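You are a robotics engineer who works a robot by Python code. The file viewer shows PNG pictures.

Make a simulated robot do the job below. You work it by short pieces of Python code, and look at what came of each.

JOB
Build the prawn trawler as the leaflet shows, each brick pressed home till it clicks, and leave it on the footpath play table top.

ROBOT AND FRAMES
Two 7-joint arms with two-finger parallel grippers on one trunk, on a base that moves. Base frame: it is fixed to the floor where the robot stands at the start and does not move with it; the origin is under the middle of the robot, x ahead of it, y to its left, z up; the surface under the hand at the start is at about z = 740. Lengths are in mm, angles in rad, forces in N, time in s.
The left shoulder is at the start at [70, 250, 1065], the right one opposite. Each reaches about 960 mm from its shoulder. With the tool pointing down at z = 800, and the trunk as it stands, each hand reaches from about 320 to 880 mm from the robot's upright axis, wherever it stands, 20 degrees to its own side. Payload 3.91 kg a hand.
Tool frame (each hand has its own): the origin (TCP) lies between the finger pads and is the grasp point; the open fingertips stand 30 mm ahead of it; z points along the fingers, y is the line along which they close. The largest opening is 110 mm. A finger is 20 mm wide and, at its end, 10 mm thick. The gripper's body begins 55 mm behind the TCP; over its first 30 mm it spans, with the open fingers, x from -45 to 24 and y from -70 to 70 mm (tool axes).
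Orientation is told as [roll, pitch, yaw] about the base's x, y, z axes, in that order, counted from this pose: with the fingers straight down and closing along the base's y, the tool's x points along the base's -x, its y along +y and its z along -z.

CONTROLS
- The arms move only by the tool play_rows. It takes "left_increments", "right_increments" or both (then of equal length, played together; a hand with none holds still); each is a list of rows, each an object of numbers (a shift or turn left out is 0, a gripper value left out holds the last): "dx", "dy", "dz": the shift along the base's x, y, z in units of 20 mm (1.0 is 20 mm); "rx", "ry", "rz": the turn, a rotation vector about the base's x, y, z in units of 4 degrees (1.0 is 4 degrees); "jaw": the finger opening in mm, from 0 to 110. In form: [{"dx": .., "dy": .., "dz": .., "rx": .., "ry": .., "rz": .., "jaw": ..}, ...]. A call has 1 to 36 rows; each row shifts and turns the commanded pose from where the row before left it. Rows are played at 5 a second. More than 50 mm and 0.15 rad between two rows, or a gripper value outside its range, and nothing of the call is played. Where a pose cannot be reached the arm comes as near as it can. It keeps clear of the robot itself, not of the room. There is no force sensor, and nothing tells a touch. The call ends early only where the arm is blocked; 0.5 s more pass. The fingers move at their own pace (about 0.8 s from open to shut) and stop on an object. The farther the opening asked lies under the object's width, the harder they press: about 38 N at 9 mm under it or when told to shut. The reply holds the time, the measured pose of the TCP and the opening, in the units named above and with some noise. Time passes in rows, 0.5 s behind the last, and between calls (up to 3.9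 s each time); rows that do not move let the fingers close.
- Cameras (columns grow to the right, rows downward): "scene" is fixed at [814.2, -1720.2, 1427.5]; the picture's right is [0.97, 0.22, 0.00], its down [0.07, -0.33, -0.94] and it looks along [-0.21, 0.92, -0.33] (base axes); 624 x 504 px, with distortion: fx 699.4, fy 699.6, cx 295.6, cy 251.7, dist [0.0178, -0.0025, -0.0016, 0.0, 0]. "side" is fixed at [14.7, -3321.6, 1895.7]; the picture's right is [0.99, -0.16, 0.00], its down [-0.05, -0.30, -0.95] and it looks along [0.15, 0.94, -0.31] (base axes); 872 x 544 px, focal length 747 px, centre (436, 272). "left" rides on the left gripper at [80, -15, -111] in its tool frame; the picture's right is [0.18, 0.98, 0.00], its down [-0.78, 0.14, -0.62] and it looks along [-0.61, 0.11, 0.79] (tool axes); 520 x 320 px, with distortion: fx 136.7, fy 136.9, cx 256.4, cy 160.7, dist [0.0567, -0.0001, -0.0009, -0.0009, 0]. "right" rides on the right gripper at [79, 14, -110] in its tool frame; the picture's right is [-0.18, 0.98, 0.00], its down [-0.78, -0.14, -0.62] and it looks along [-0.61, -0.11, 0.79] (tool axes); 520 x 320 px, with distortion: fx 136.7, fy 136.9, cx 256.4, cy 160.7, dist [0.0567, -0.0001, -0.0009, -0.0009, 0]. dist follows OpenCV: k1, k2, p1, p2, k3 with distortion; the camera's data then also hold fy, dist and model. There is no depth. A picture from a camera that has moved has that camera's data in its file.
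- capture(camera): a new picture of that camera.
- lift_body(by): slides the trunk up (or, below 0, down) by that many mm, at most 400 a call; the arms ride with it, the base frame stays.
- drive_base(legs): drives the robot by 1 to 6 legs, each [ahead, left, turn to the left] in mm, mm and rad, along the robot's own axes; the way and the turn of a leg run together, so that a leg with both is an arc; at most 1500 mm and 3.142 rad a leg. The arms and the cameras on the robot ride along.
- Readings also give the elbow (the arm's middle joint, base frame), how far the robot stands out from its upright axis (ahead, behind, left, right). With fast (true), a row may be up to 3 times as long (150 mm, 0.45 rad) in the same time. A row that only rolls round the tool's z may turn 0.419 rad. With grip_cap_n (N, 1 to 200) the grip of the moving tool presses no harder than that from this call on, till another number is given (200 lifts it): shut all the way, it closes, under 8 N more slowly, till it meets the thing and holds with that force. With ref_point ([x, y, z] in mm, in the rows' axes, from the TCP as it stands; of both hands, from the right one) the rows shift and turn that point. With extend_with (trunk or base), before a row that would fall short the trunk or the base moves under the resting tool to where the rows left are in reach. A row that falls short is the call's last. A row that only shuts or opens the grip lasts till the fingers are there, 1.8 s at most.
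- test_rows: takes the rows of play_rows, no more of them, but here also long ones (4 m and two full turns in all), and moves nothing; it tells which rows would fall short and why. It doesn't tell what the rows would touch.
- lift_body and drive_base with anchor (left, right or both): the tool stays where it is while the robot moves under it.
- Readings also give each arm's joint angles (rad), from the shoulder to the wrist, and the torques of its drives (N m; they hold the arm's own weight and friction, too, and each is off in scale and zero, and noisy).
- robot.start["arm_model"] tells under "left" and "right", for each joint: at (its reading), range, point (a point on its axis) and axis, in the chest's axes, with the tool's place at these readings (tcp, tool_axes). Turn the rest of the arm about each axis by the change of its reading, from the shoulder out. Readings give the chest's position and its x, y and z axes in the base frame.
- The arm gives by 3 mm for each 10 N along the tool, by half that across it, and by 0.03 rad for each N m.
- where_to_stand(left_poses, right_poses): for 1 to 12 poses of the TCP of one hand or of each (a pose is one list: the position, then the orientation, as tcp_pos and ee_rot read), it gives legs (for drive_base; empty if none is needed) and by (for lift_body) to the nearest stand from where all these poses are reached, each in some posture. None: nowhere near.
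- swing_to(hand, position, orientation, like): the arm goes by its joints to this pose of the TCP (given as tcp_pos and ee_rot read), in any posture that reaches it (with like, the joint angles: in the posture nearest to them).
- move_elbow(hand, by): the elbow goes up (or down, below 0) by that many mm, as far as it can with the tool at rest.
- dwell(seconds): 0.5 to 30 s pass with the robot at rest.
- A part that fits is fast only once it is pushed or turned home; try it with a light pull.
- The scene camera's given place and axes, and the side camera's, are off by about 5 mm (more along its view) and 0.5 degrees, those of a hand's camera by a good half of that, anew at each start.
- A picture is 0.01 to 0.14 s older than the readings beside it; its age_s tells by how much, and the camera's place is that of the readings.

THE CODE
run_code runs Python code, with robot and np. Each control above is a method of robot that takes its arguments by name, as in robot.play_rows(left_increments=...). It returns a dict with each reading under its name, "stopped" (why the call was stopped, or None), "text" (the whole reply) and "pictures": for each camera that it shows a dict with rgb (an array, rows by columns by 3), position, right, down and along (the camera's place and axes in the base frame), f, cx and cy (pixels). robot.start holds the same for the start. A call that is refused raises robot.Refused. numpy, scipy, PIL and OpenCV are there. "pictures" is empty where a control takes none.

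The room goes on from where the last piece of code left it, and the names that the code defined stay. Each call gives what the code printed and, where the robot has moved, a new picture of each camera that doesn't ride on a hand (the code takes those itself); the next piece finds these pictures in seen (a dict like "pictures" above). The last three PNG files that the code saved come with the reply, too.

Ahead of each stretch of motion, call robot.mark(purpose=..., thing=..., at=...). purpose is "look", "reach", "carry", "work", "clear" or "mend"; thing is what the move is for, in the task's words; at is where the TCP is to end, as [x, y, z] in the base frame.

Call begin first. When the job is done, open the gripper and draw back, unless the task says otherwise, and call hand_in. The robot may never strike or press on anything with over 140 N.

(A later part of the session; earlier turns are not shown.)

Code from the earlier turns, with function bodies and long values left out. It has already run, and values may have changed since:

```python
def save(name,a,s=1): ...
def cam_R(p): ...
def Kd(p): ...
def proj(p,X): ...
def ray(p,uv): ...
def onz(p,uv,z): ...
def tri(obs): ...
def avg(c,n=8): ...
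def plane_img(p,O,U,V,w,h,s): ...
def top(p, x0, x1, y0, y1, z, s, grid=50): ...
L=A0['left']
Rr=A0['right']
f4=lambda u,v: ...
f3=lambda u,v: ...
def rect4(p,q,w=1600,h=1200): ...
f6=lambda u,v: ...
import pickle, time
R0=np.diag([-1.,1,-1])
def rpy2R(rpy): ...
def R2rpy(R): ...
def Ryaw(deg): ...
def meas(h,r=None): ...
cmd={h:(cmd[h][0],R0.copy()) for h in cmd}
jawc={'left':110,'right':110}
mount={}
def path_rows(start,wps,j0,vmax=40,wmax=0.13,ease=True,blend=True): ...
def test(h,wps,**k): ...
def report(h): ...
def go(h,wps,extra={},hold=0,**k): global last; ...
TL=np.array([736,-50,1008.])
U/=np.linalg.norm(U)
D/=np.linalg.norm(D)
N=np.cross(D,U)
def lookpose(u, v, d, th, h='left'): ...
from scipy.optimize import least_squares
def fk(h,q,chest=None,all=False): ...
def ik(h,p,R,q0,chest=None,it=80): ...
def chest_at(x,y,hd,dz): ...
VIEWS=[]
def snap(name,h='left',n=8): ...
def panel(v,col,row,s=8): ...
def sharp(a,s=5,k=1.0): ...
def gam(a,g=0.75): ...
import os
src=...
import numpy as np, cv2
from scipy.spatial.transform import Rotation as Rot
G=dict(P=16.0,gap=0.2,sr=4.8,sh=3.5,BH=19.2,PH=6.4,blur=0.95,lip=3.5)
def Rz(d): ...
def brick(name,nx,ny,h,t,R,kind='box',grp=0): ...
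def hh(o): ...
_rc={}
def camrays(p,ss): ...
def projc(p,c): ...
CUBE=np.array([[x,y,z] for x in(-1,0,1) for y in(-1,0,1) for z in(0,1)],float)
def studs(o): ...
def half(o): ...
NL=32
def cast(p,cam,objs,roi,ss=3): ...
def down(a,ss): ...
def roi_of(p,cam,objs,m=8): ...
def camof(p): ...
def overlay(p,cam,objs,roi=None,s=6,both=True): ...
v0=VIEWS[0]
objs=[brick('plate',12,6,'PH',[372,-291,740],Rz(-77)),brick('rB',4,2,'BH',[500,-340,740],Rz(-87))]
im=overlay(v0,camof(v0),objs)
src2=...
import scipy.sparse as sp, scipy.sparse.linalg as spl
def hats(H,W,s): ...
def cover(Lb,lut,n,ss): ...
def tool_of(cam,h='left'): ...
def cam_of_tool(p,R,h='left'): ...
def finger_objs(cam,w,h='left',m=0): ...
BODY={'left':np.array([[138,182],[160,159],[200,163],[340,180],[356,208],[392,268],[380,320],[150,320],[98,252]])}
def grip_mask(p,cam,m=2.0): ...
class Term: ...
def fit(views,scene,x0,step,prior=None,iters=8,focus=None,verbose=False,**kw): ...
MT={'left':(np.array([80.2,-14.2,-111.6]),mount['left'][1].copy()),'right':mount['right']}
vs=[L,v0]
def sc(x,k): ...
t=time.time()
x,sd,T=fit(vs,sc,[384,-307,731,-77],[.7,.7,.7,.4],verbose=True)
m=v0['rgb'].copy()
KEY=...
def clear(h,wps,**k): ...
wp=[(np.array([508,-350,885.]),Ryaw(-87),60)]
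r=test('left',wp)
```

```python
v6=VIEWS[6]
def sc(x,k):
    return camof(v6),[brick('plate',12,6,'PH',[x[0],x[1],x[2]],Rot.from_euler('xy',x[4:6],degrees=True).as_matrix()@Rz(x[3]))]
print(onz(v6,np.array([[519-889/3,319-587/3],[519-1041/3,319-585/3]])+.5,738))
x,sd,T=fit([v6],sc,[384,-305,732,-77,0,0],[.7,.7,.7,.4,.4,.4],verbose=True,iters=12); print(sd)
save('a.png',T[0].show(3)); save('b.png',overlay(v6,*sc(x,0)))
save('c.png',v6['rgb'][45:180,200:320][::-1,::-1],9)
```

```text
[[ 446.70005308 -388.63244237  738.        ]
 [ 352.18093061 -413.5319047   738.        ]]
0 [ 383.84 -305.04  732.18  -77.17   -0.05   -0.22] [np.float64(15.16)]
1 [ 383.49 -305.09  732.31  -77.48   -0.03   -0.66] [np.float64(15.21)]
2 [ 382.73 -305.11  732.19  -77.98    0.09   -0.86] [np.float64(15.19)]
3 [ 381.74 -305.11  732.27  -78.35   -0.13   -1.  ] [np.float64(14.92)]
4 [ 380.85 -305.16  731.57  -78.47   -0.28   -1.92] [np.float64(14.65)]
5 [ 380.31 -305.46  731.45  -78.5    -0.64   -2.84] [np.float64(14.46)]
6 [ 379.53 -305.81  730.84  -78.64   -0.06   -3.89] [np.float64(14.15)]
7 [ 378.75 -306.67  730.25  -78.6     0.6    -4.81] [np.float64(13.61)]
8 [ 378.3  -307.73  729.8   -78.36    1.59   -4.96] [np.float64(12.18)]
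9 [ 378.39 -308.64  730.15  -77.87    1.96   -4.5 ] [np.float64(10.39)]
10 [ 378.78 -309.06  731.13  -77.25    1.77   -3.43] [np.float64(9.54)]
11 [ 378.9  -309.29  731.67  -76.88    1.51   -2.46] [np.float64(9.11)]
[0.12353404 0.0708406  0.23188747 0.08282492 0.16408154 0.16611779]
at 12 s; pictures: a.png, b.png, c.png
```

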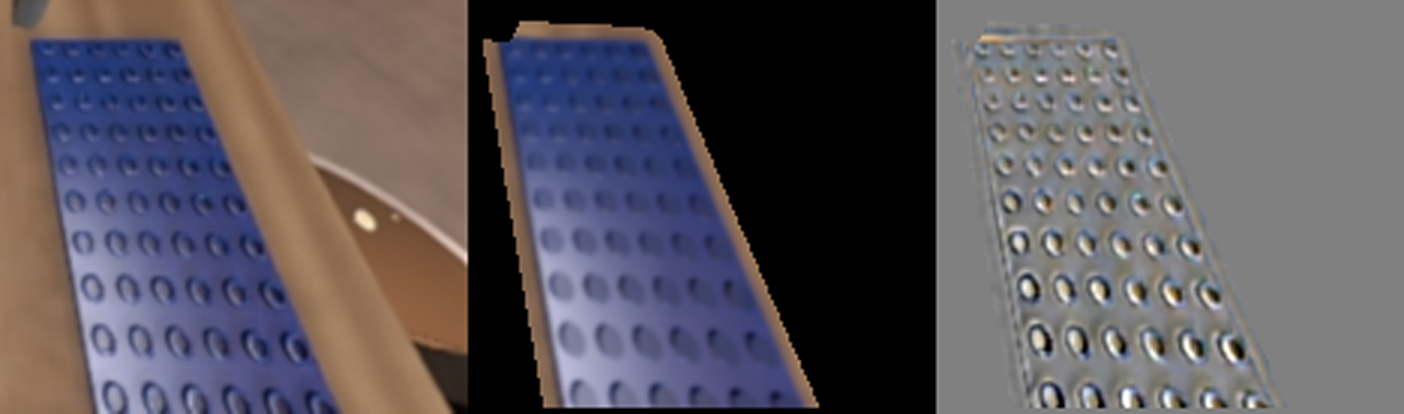

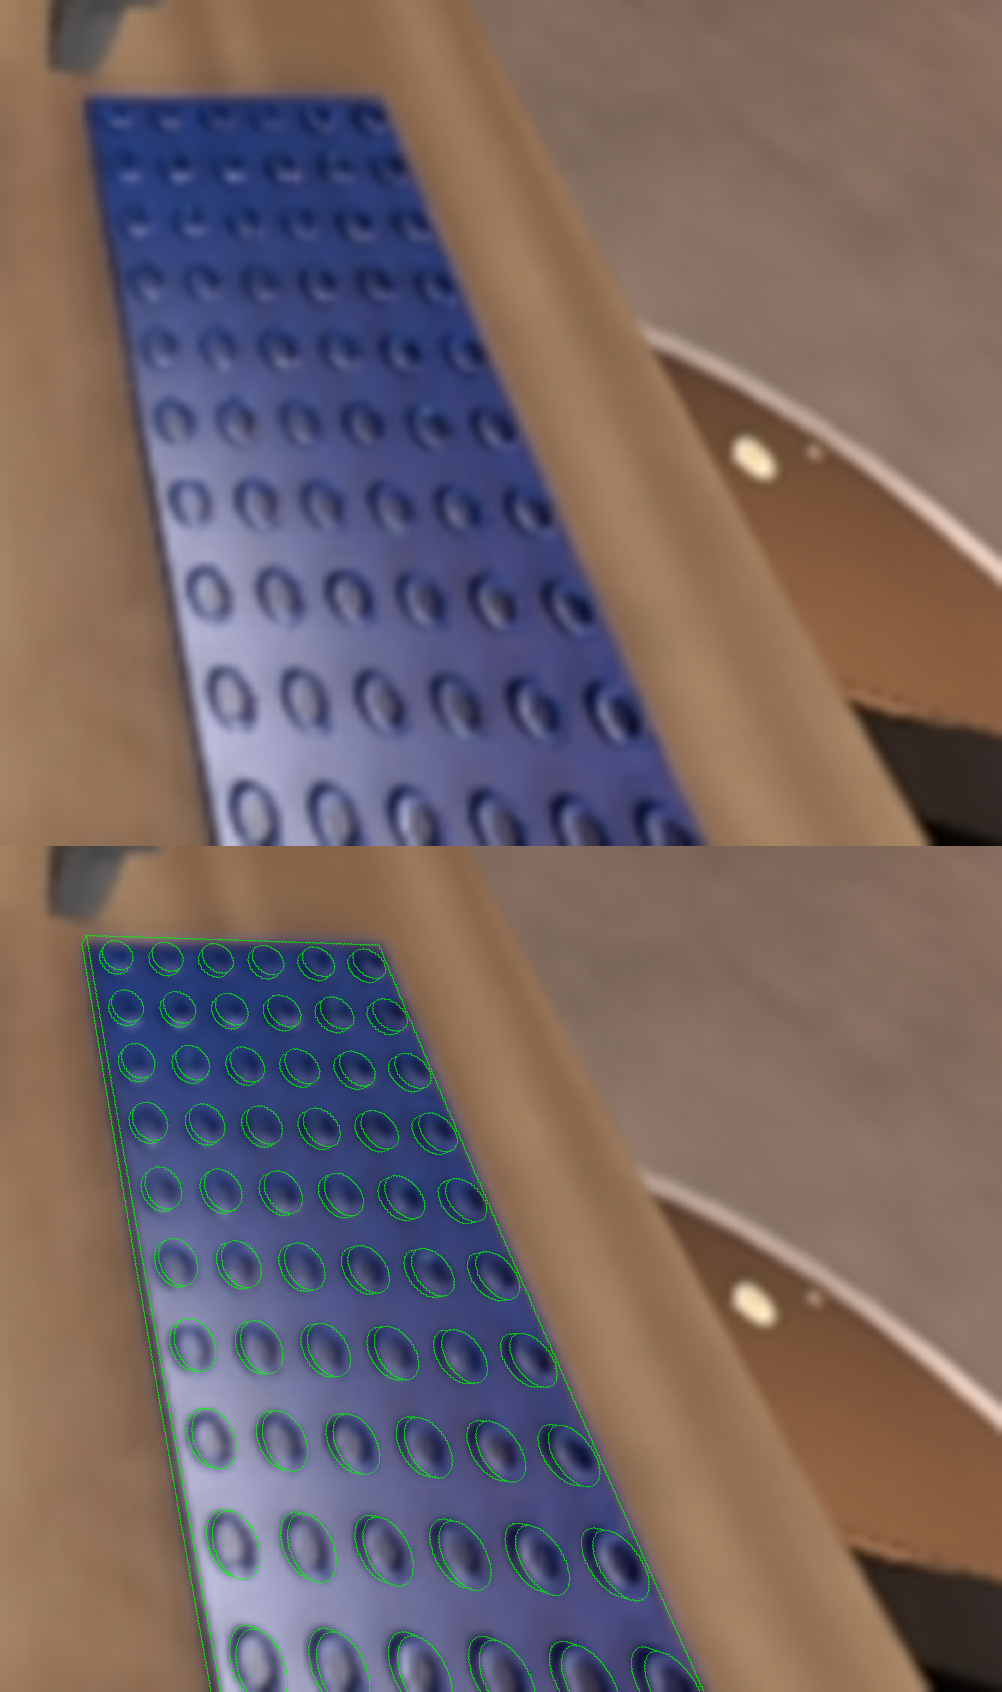

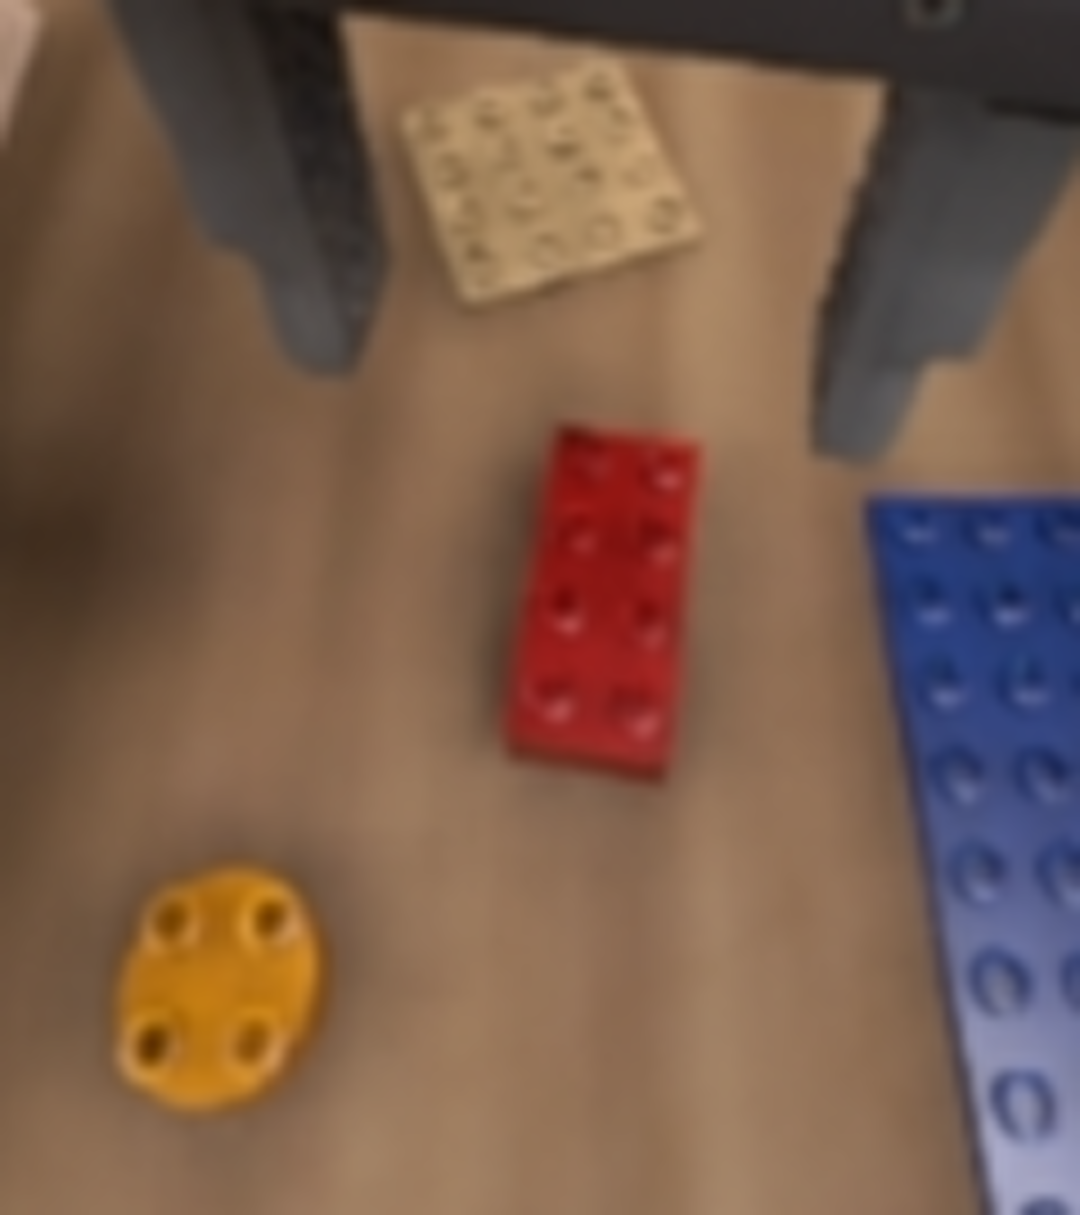

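```python
src=src.replace("NL=32","NL=40").replace("G=dict(P=16.0,gap=0.2,sr=4.8,sh=3.5,","G=dict(P=16.0,gap=0.2,sr=4.7,ri=3.2,sh=4.5,xb=0.0,")
src=src.replace("""                zz=z[s2]; m=hit""","""                dd=d[s2]; oo=o-np.float32([s[0],s[1],0]); hole=hit&~side&((oo[0]+t*dd[...,0])**2+(oo[1]+t*dd[...,1])**2<G['ri']**2)
                a_=dd[...,0]**2+dd[...,1]**2+1e-12; b_=dd[...,0]*oo[0]+dd[...,1]*oo[1]
                tb=(-b_+np.sqrt(np.maximum(b_*b_-a_*(oo[0]**2+oo[1]**2-G['ri']**2),0)))/a_
                an=np.arctan2(oo[1]+tb*dd[...,1],oo[0]+tb*dd[...,0])
                f=np.where(hole,np.where(oo[2]+tb*dd[...,2]<h,7,28+((an+np.pi)/(2*np.pi)*8).astype(int)%8),f)
                zz=z[s2]; m=hit""")
src=src.replace("np.where(f>=16,16,np.where(f>=8,8,f))","np.where((f>=28)|(f==7),6,np.where(f>=16,16,np.where(f>=8,8,f)))")
src2=src2.replace("cv2.GaussianBlur(c[i],(0,0),G['blur'],","cv2.GaussianBlur(c[i],(0,0),np.hypot(G['blur'],G['xb']),")
src2=src2.replace("[v0:v1,u0:u1]; s.I=","\n        if G['xb']>0: a=cv2.GaussianBlur(a,(0,0),G['xb'])\n        a=a[v0:v1,u0:u1]; s.I=")
src2=src2.replace("[round(t.rms,2) for","[round(float(t.rms),2) for")
src2+='''
def cfit(views,scene,x0,step,prior=None,xbs=(2.5,1.2),iters=8,**kw):
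    x=np.array(x0,float)
    for xb in xbs:
        G['xb']=xb; k2=dict(kw); k2['band']=int(5+1.5*xb); k2['verbose']=False; k2['hs']=40; k2['ss']=2
        try: x,sd,T=fit(views,scene,x,np.array(step)*(1+xb/2),prior,iters=5,**k2)
        finally: G['xb']=0
    return fit(views,scene,x,step,prior,iters=iters,**kw)
'''
_keep=_rc
exec(src); exec(src2); _rc=_keep
open('rend.py','w').write(src);open('fit.py','w').write(src2)
def Rt(a,b,yaw): return Rot.from_euler('xy',[a,b],degrees=True).as_matrix()@Rz(yaw)
def sc(x,k):
    G['PH']=x[6];G['sr']=x[7];G['ri']=x[8];G['sh']=x[9];G['blur']=x[10]
    return camof(v6),[brick('plate',12,6,'PH',[x[0],x[1],x[2]-x[6]],Rt(x[4],x[5],x[3]))]
for gm in [1.0,2.2]:
    G['gamma']=gm
    x,sd,T=fit([v6],sc,[379,-308,738,-76.3,0,0,5.5,4.7,3.2,4.5,0.9],[.5,.5,.5,.3,.3,.3,.6,.3,.3,.5,.05],verbose=False,iters=15); print(gm,x.round(2),sd.round(2),T[0].rms)
    save('a%d.png'%gm,T[0].show(3))
```

```text
1.0 [ 377.7  -309.37  735.02  -76.53   -0.09   -0.92    5.21    4.52    3.48    4.65    0.85] [0.05 0.03 0.11 0.03 0.06 0.06 0.24 0.04 0.04 0.15 0.02] 5.019742815248477
2.2 [ 377.67 -309.42  735.24  -76.56    0.01   -0.92    4.42    4.73    3.36    4.73    0.88] [0.05 0.03 0.12 0.03 0.07 0.07 0.24 0.04 0.05 0.17 0.02] 7.651431835734353
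at 12 s; pictures: a1.png, a2.png
```

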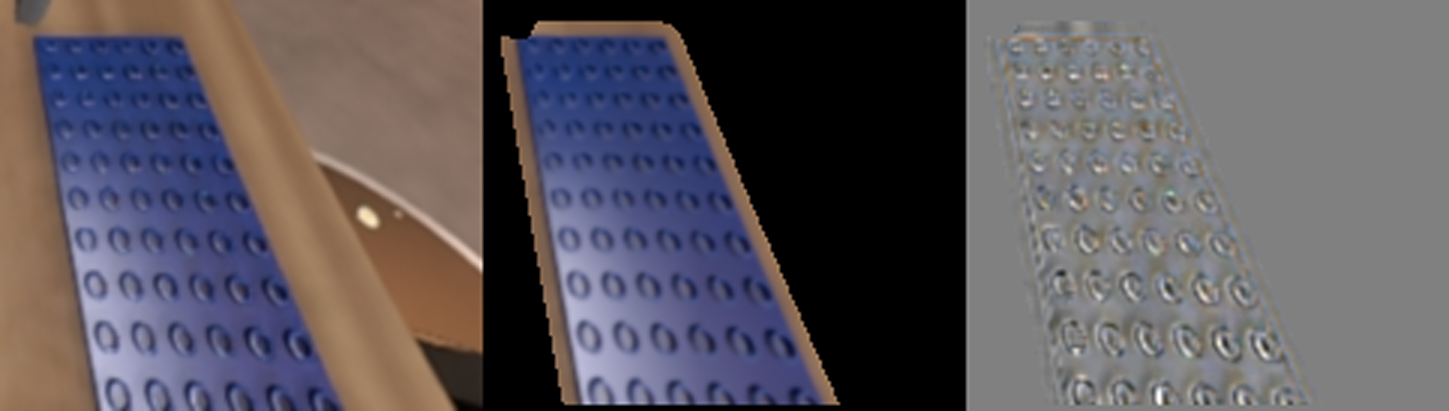

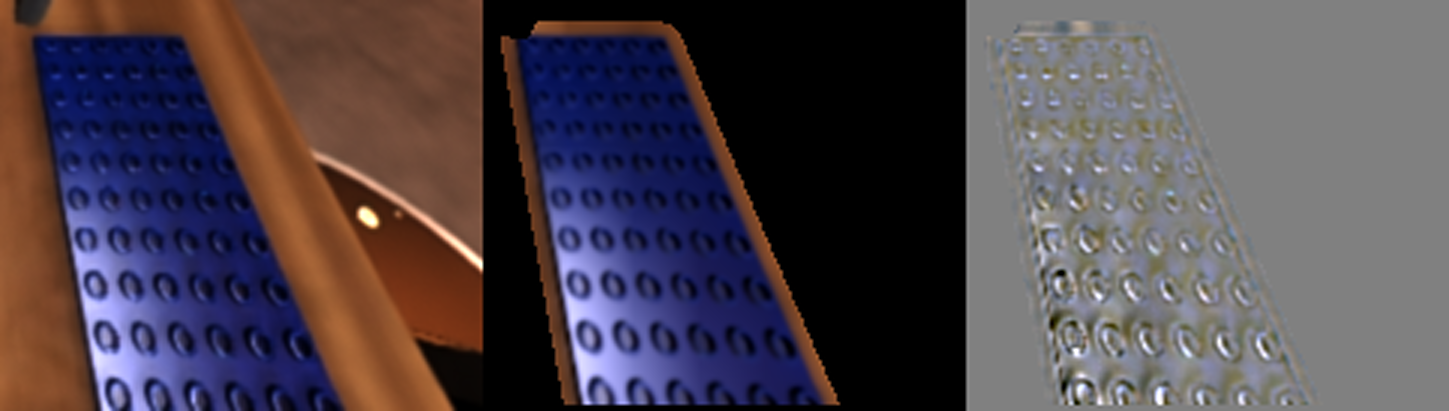

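```python
G.update(gamma=1.0,PH=4.8,sr=4.65,ri=3.4,sh=4.6,blur=0.87)
L['hand']='left'; L['state']={k:v for k,v in robot.start.items() if k not in('pictures','arm_model')}; L['cmd']=(np.array([500.3,-2.6,1047.0]),R0.copy()); L['name']='start'
save('a.png',top(L,300,820,-150,420,749,2.6)); save('b.png',top(v0,300,820,-150,420,749,2.6))
Rr['hand']='right'
save('c.png',top(Rr,200,820,-250,420,749,2.0))
```

```text
at 12 s; pictures: a.png, b.png, c.png
```

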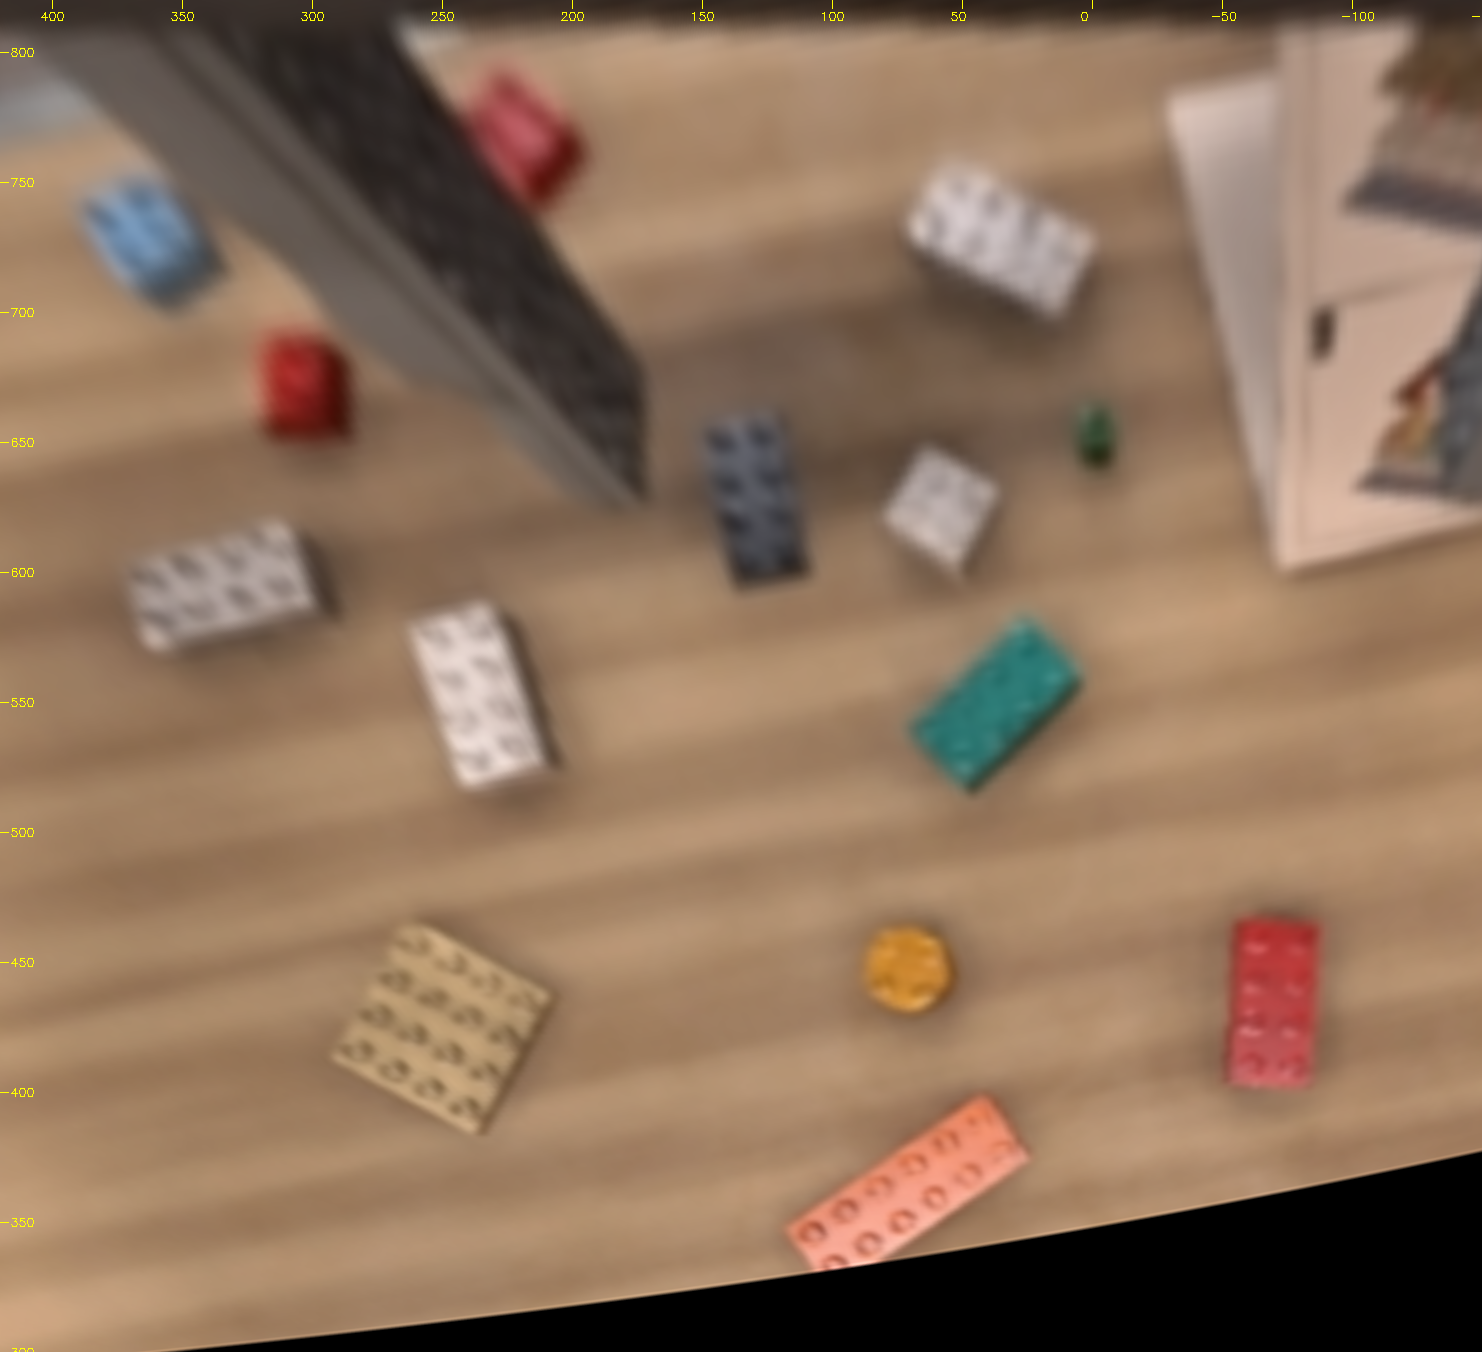

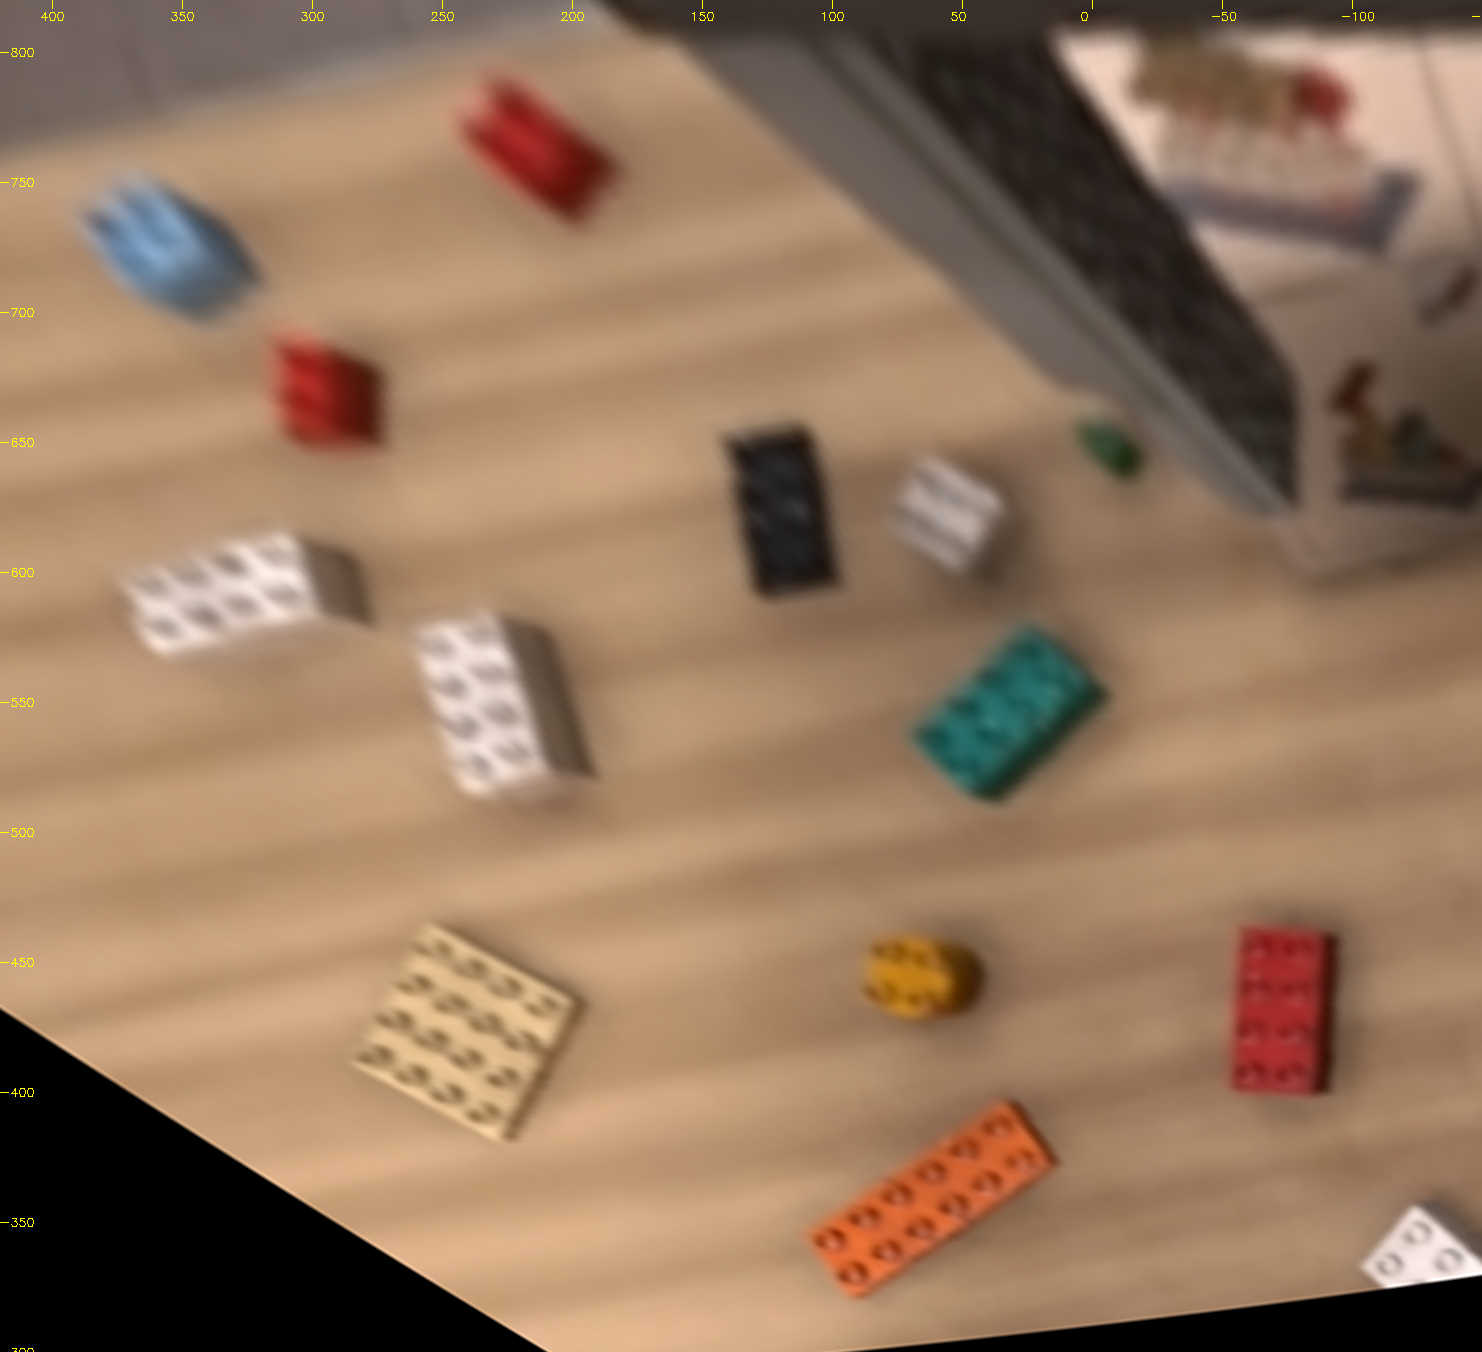

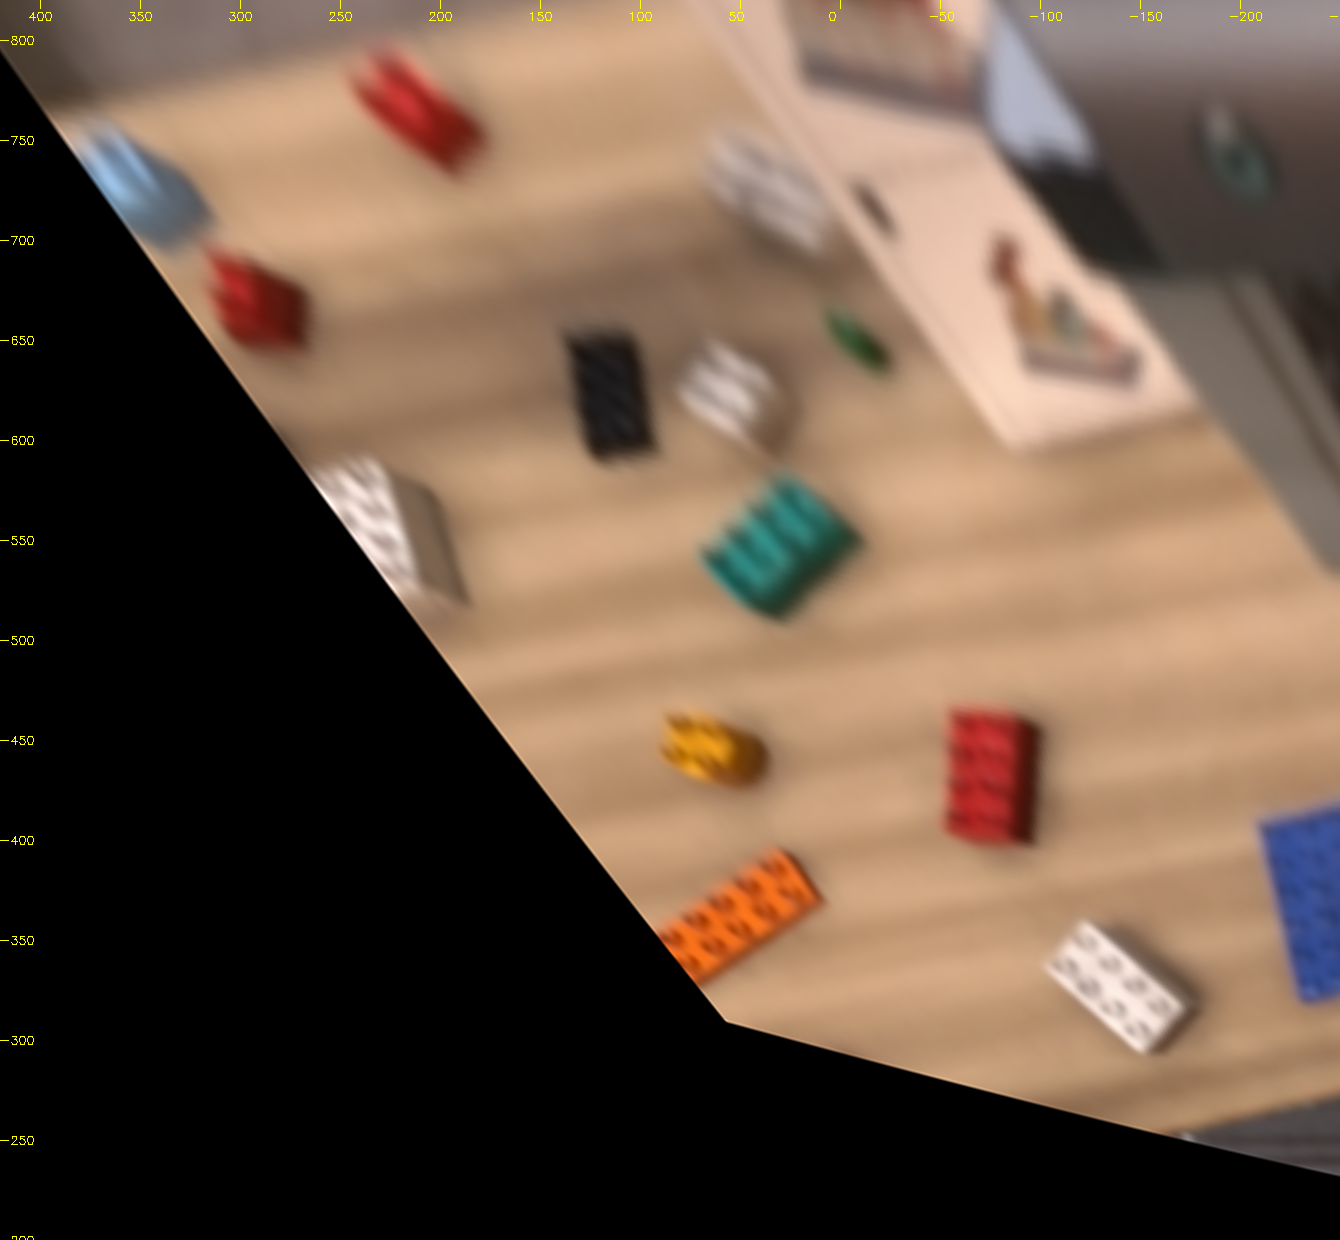

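```python
ZT=730.
spec=dict(plate=(12,6,'PH','box'),wA=(4,2,'BH','box'),wB=(4,2,'BH','box'),wC=(4,2,'BH','box'),wD=(4,2,'BH','box'),w22=(2,2,'BH','box'),blk=(4,2,'PH','box'),teal=(4,2,'BH','box'),
 tanA=(4,4,'PH','box'),tanB=(4,4,'PH','box'),yA=(2,2,'BH','round'),yB=(2,2,'BH','round'),yC=(2,2,'BH','round'),op=(6,2,'PH','box'),rA=(4,2,'BH','box'),rB=(4,2,'BH','box'),lb=(2,2,'BH','box'),
 r1=(1,1,'BH','round'),g1=(1,1,'BH','round'),o22=(2,2,'BH','box'),sl=(2,2,'BH','slope'))
def mk(n,t,R):
    a=spec[n]; return brick(n,a[0],a[1],a[2],t,R,a[3])
W0=dict(plate=(383,-307,-76.5),wA=(594,336,103),wB=(553,237,17),wC=(728,35,64),w22=(624,57,60),blk=(632,133,10),teal=(550,37,-45),tanA=(425,259,64),yA=(448,71,0),op=(358,72,-55),rA=(435,-70,-3),rB=(505,-350,-87),yB=(556,-274,5),tanB=(545,-459,-59),r1=(430,-485,0),g1=(652,-1,0))
vis={'L':(L,['plate','wA','wB','wC','w22','blk','teal','tanA','yA','op','rA','rB','yB','tanB']),'v0':(v0,['plate','wA','wB','w22','blk','teal','tanA','yA','op','rA','rB','yB','tanB','r1']),'v6':(v6,['plate','rB','yB','tanB'])}
def meas6(p,cam,objs,mov,focus=None,**kw):
    """quadratic model (H,g) for a 6-dof shift of objs[mov] about the first one's top centre"""
    c=objs[mov[0]]['t']+objs[mov[0]]['R'][:,2]*hh(objs[mov[0]])
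    def sc(d):
        Q=Rot.from_rotvec(np.radians(d[3:])).as_matrix(); out=list(objs)
        for i in mov: o=dict(objs[i]); o['t']=c+Q@(o['t']-c)+d[:3]; o['R']=Q@o['R']; out[i]=o
        return cam,out
    t=Term(p,cam,objs,focus=focus or mov,**kw); t.lin(cam,objs); t.lin(cam,objs)
    rad=max(np.hypot(*half(objs[i])) for i in mov); st=np.r_[[.5]*3,[np.degrees(.6/rad)]*3]
    Js=[(t.img(*sc(np.eye(6)[i]*st[i]))-t.img(*sc(-np.eye(6)[i]*st[i])))/(2*st[i]) for i in range(6)]
    H,g=t.normal(Js); return dict(H=H,g=g,c=c,cam=cam,obj=objs[mov[0]],rms=t.rms)
t0=time.time(); OBS=[]
for vn,(p,names) in vis.items():
    for n in names:
        w=W0[n]; cam=camof(p); x0=[w[0],w[1],ZT,w[2]]
        if vn=='v6': x0[0]-=4
        sc=lambda x,k:(cam,[mk(n,x[:3],Rz(x[3]))])
        x,sd,T=cfit([p],sc,x0,[.7,.7,.7,1.5 if n!='plate' else .4],prior=[10,10,.8,15],iters=6)
        m=meas6(p,*sc(x,0),[0]); m.update(view=vn,n=n); OBS.append(m)
        print(vn,n,x.round(1),sd.round(2),round(T[0].rms,1))
print(time.time()-t0)
```

```text
L plate [ 389.4 -307.6  729.   -76.4] [0.09 0.19 0.24 0.06] 3.0
L wA [594.3 334.6 730.3 105.1] [0.28 0.29 0.41 0.51] 4.3
L wB [551.7 235.  731.9  17.7] [0.2  0.26 0.38 0.33] 4.0
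L wC [728.   33.7 730.2  63. ] [0.58 0.39 0.57 1.07] 5.3
L w22 [625.8  57.8 731.1  59. ] [0.52 0.28 0.66 0.89] 3.3
L blk [636.3 135.6 729.   11.1] [0.43 0.38 0.48 0.66] 3.6
L teal [551.2  37.6 727.7 -46.2] [0.35 0.32 0.58 0.57] 3.5
L tanA [425.2 259.5 729.3  61.9] [0.12 0.16 0.21 0.19] 3.7
L yA [447.4  71.4 729.9  -6.6] [0.25 0.32 0.58 1.39] 4.1
L op [358.7  74.  729.3 -55.8] [0.07 0.09 0.23 0.12] 3.7
L rA [434.2 -70.6 730.7  -3. ] [0.21 0.18 0.47 0.41] 3.7
L rB [ 510.  -355.2  726.8  -85.9] [0.15 0.32 0.37 0.23] 2.9
L yB [ 558.7 -274.1  730.2   14.3] [0.28 0.39 0.56 1.06] 3.2
L tanB [ 549.3 -459.9  730.1  -58. ] [0.13 0.3  0.28 0.19] 4.1
v0 plate [ 386.1 -307.   729.5  -76.6] [0.06 0.06 0.16 0.05] 5.3
v0 wA [590.5 330.4 732.7 105.5] [0.25 0.42 0.33 0.46] 5.7
v0 wB [549.2 233.8 731.1  17.9] [0.21 0.45 0.38 0.34] 4.9
v0 w22 [621.9  56.1 730.2  59.2] [0.37 0.58 0.59 1.19] 3.7
v0 blk [631.5 134.5 729.7  10.6] [0.36 0.5  0.55 0.52] 3.7
v0 teal [548.5  38.5 727.1 -46.7] [0.28 0.44 0.58 0.48] 3.7
v0 tanA [422.7 259.4 729.4  62. ] [0.11 0.29 0.24 0.15] 4.9
v0 yA [444.6  70.8 728.7  -9.5] [0.2  0.52 0.6  0.88] 3.0
v0 op [356.   74.  730.  -55.8] [0.1  0.23 0.29 0.16] 3.8
v0 rA [431.1 -70.3 729.3  -3.6] [0.16 0.19 0.36 0.3 ] 3.2
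v0 rB [ 505.9 -353.   728.1  -85.2] [0.23 0.26 0.45 0.43] 3.1
v0 yB [ 555.4 -274.4  730.    22. ] [0.44 0.42 0.69 2.71] 3.5
v0 tanB [ 546.  -460.4  728.7  -58.4] [0.2  0.26 0.4  0.32] 3.7
v0 r1 [ 430.9 -484.3  730.     2.4] [0.2  0.46 0.69 5.51] 2.7
v6 plate [ 377.2 -309.4  729.3  -76.6] [0.05 0.03 0.11 0.03] 5.2
v6 rB [ 497.7 -356.3  727.1  -85.8] [0.15 0.24 0.48 0.32] 3.6
v6 yB [ 547.1 -276.5  728.2   13.4] [0.17 0.1  0.46 0.45] 4.5
v6 tanB [ 537.  -462.4  728.9  -57.9] [0.32 0.37 0.47 0.52] 5.2
45.57479953765869
at 12 s; pictures: none, as the robot has not moved
```

```python
for v in [L]+VIEWS:
    st=v['state']; ch=(np.array(st['chest position']),np.array(st['chest axes']).T)
    p,R=fk('left',st['left_joint angles'],ch); t=np.array(st['left_tcp_pos']); Rm=rpy2R(st['left_ee_rot']); cp,cR=v['cmd']
    Rc=cam_R(v).T@mount['left'][1].T; pc=v['position']-Rc@np.array([80.2,-14.4,-111.6])
    rv=lambda A:np.degrees(Rot.from_matrix(A@cR.T).as_rotvec()).round(2)
    print(v['name'],'fk',(p-cp).round(1),rv(R),'tcp',(t-cp).round(1),rv(Rm),'cam',(pc-cp).round(1),rv(Rc),'chest',ch[0],st['robot x, y, heading'])
def sqrtinfo(m,fl=(0.15,0.15)):
    Hh=m['H']+np.diag([1/25]*3+[1/100]*3); C=np.linalg.inv(Hh); d=C@m['g']
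    C=C*2+np.diag([fl[0]**2]*3+[fl[1]**2]*3); return d,np.linalg.cholesky(np.linalg.inv(C)).T
def obs_res(m,cam,t,R,scale=1.0):
    # pose of the object as it would stand for the camera used in the measurement
    C0,Rc0=m['cam']; C,Rc=cam; Q=Rc0.T@Rc
    top_=t+R[:,2]*hh(m['obj'])*scale
    d=np.r_[C0+Q@(top_-C)/scale-m['c'],np.degrees(Rot.from_matrix(Q@R@m['obj']['R'].T).as_rotvec())]
    if 'si' not in m: m['si']=sqrtinfo(m)
    return m['si'][1]@(d-m['si'][0])
names=sorted({m['n'] for m in OBS}); vns=list(vis)
def tool_read(v):
    st=v['state']; Rc=cam_R(v).T@mount['left'][1].T; pc=v['position']-Rc@np.array([80.2,-14.4,-111.6])
    return (pc+np.array(st['left_tcp_pos']))/2,Rot.from_matrix([Rc,rpy2R(st['left_ee_rot'])]).mean().as_matrix()
def rv2R(d): return Rot.from_rotvec(np.radians(d)).as_matrix()
TRd={k:tool_read(vis[k][0]) for k in vis}
def unpack(x):
    mt=(np.array([80.2,-14.4,-111.6])+x[:3],rv2R(x[3:6])@mount['left'][1]); s=1+x[6]/100; zt=730+x[7]
    cams={}
    for i,k in enumerate(vns):
        e=x[8+6*i:14+6*i]; p=TRd[k][0]+e[:3]; R=rv2R(e[3:])@TRd[k][1]; cams[k]=(p+R@mt[0],(R@mt[1]).T)
    return mt,s,zt,cams,x[8+6*len(vns):].reshape(-1,3)
def res(x):
    mt,s,zt,cams,pp=unpack(x); r=[x[:3]/2.5,x[3:6]/0.35,[x[6]/1.]]
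    for i,k in enumerate(vns): e=x[8+6*i:14+6*i]; r+=[e[:3]/(2 if k=='L' else .7),e[3:]/0.07]
    for m in OBS:
        w=pp[names.index(m['n'])]; r.append(obs_res(m,cams[m['view']],np.array([w[0],w[1],zt]),Rz(w[2]),s))
    return np.concatenate(r)
x0=np.r_[np.zeros(8+6*len(vns)),np.concatenate([W0[n] for n in names])]
o=least_squares(res,x0,loss='soft_l1'); sd=np.sqrt(np.diag(np.linalg.inv(o.jac.T@o.jac)))
print(o.cost,len(o.fun),o.x[:8].round(2),sd[:8].round(2)); print(o.x[8:8+6*len(vns)].reshape(-1,6).round(2))
mt,s,zt,cams,pp=unpack(o.x)
for n,w in zip(names,pp): print(n,w.round(1))
```

```text
start fk [-0.5  1.6  0. ] [ 0.12 -0.08  0.03] tcp [0.8 0.3 0.2] [0.   0.11 0.  ] cam [1.2 1.3 0. ] [-0.    0.11 -0.  ] chest [   1.6   -0.9 1067.2] [-0.9, 2.1, -0.001]
after drive fk [-1.   2.5 -0.8] [ 0.14  0.05 -0.03] tcp [-0.6 -0.4 -0.3] [ 0.06  0.11 -0.11] cam [ 0.2  1.7 -0.7] [-0.04  0.39 -0.18] chest [   1.1 -249.4 1066.3] [3.0, -247.5, -0.002]
leaf1 fk [-1.5  3.1 -1. ] [-0.06  0.27 -0.16] tcp [1.1 2.3 0.6] [ 0.04  0.24 -0.02] cam [ 1.   1.5 -1.3] [ 0.    0.41 -0.23] chest [   1.5 -248.9 1064.5] [3.0, -247.3, -0.002]
leaf2 fk [-1.4  3.6 -1.9] [-0.01  0.2  -0.05] tcp [ 0.7  1.3 -1.4] [ 0.02  0.24 -0.3 ] cam [-1.7  1.7 -1.2] [ 0.11  0.27 -0.2 ] chest [   1.6 -248.9 1064.5] [3.0, -247.3, -0.002]
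leaf3 fk [-0.7  3.   0.3] [-0.13  0.   -0.07] tcp [-1.2  2.6 -0.9] [-0.    0.26 -0.13] cam [-0.6  2.3 -0.1] [-0.11  0.34 -0.18] chest [   1.9 -249.8 1067.3] [3.0, -247.3, -0.002]
leaf4 fk [-0.4  2.6 -0.6] [-0.01  0.09 -0.07] tcp [-0.1  0.3 -0.5] [ 0.02  0.31 -0.24] cam [ 0.6  1.1 -1.1] [ 0.08  0.33 -0.17] chest [   2.2 -249.2 1072.1] [3.0, -247.3, -0.002]
leaf5 fk [-0.1  1.8 -0.6] [-0.07  0.07 -0.17] tcp [ 0.1  2.  -0.2] [-0.    0.26 -0.24] cam [-0.6  0.9 -0.9] [-0.01  0.42 -0.14] chest [   2.2 -249.3 1072. ] [3.0, -247.3, -0.002]
above rB fk [-1.8  3.  -1.1] [-0.01  0.07 -0.13] tcp [-1.5  2.5 -0.9] [ 0.1   0.35 -0.2 ] cam [-4.   3.3 -1.3] [ 0.34  0.26 -0.21] chest [   2.2 -249.3 1069.1] [3.0, -247.3, -0.002]
67.37733404474474 217 [ 4.07  3.22 -0.    0.03  0.13  0.15 -0.03 -0.57] [0.92 0.82 2.5  0.06 0.09 0.33 0.45 3.02]
[[-1.19 -0.28 -0.57 -0.03  0.09 -0.03]
 [-0.04  0.02  0.05 -0.03 -0.06  0.01]
 [ 0.17  0.01  0.02 -0.01 -0.06  0.01]]
blk [628.5 136.6  10.5]
op [352.2  76.3 -55.9]
plate [ 381.5 -305.   -76.7]
r1 [ 426.1 -482.6    3.4]
rA [427.1 -68.5  -3.5]
rB [ 501.4 -351.4  -85.9]
tanA [419.2 261.3  61.8]
tanB [ 540.9 -458.4  -58.2]
teal [543.9  38.8 -46.7]
w22 [618.9  59.   59. ]
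wA [588.  335.5 105.2]
wB [545.8 237.2  17.8]
wC [720.9  35.1  62.7]
yA [440.8  72.7  -9.2]
yB [ 551.  -272.5   13.4]
at 12 s; pictures: none, as the robot has not moved
```

```python
MT['left']=mt; MT0=(np.array([80.2,-14.4,-111.6]),mount['left'][1].copy())
def camT(v,h='left'): return cam_of_tool(*tool_read(v),h)
def fing_overlay(v,s=9):
    cam=cam_of_tool(np.zeros(3),np.eye(3)); w=v['state']['left_width']
    fo=[brick('f',20,10,90,[0,sg*(w/2+5),30],np.diag([1,-1,-1.]),'plain') for sg in(-1,1)]
    return overlay(v,cam,fo,(165,110,345,190),s=6)
_rc.keys()
save('a.png',fing_overlay(v6)); save('b.png',fing_overlay(L)); save('c.png',fing_overlay(VIEWS[3]))
```

```text
at 12 s; pictures: a.png, b.png, c.png
```

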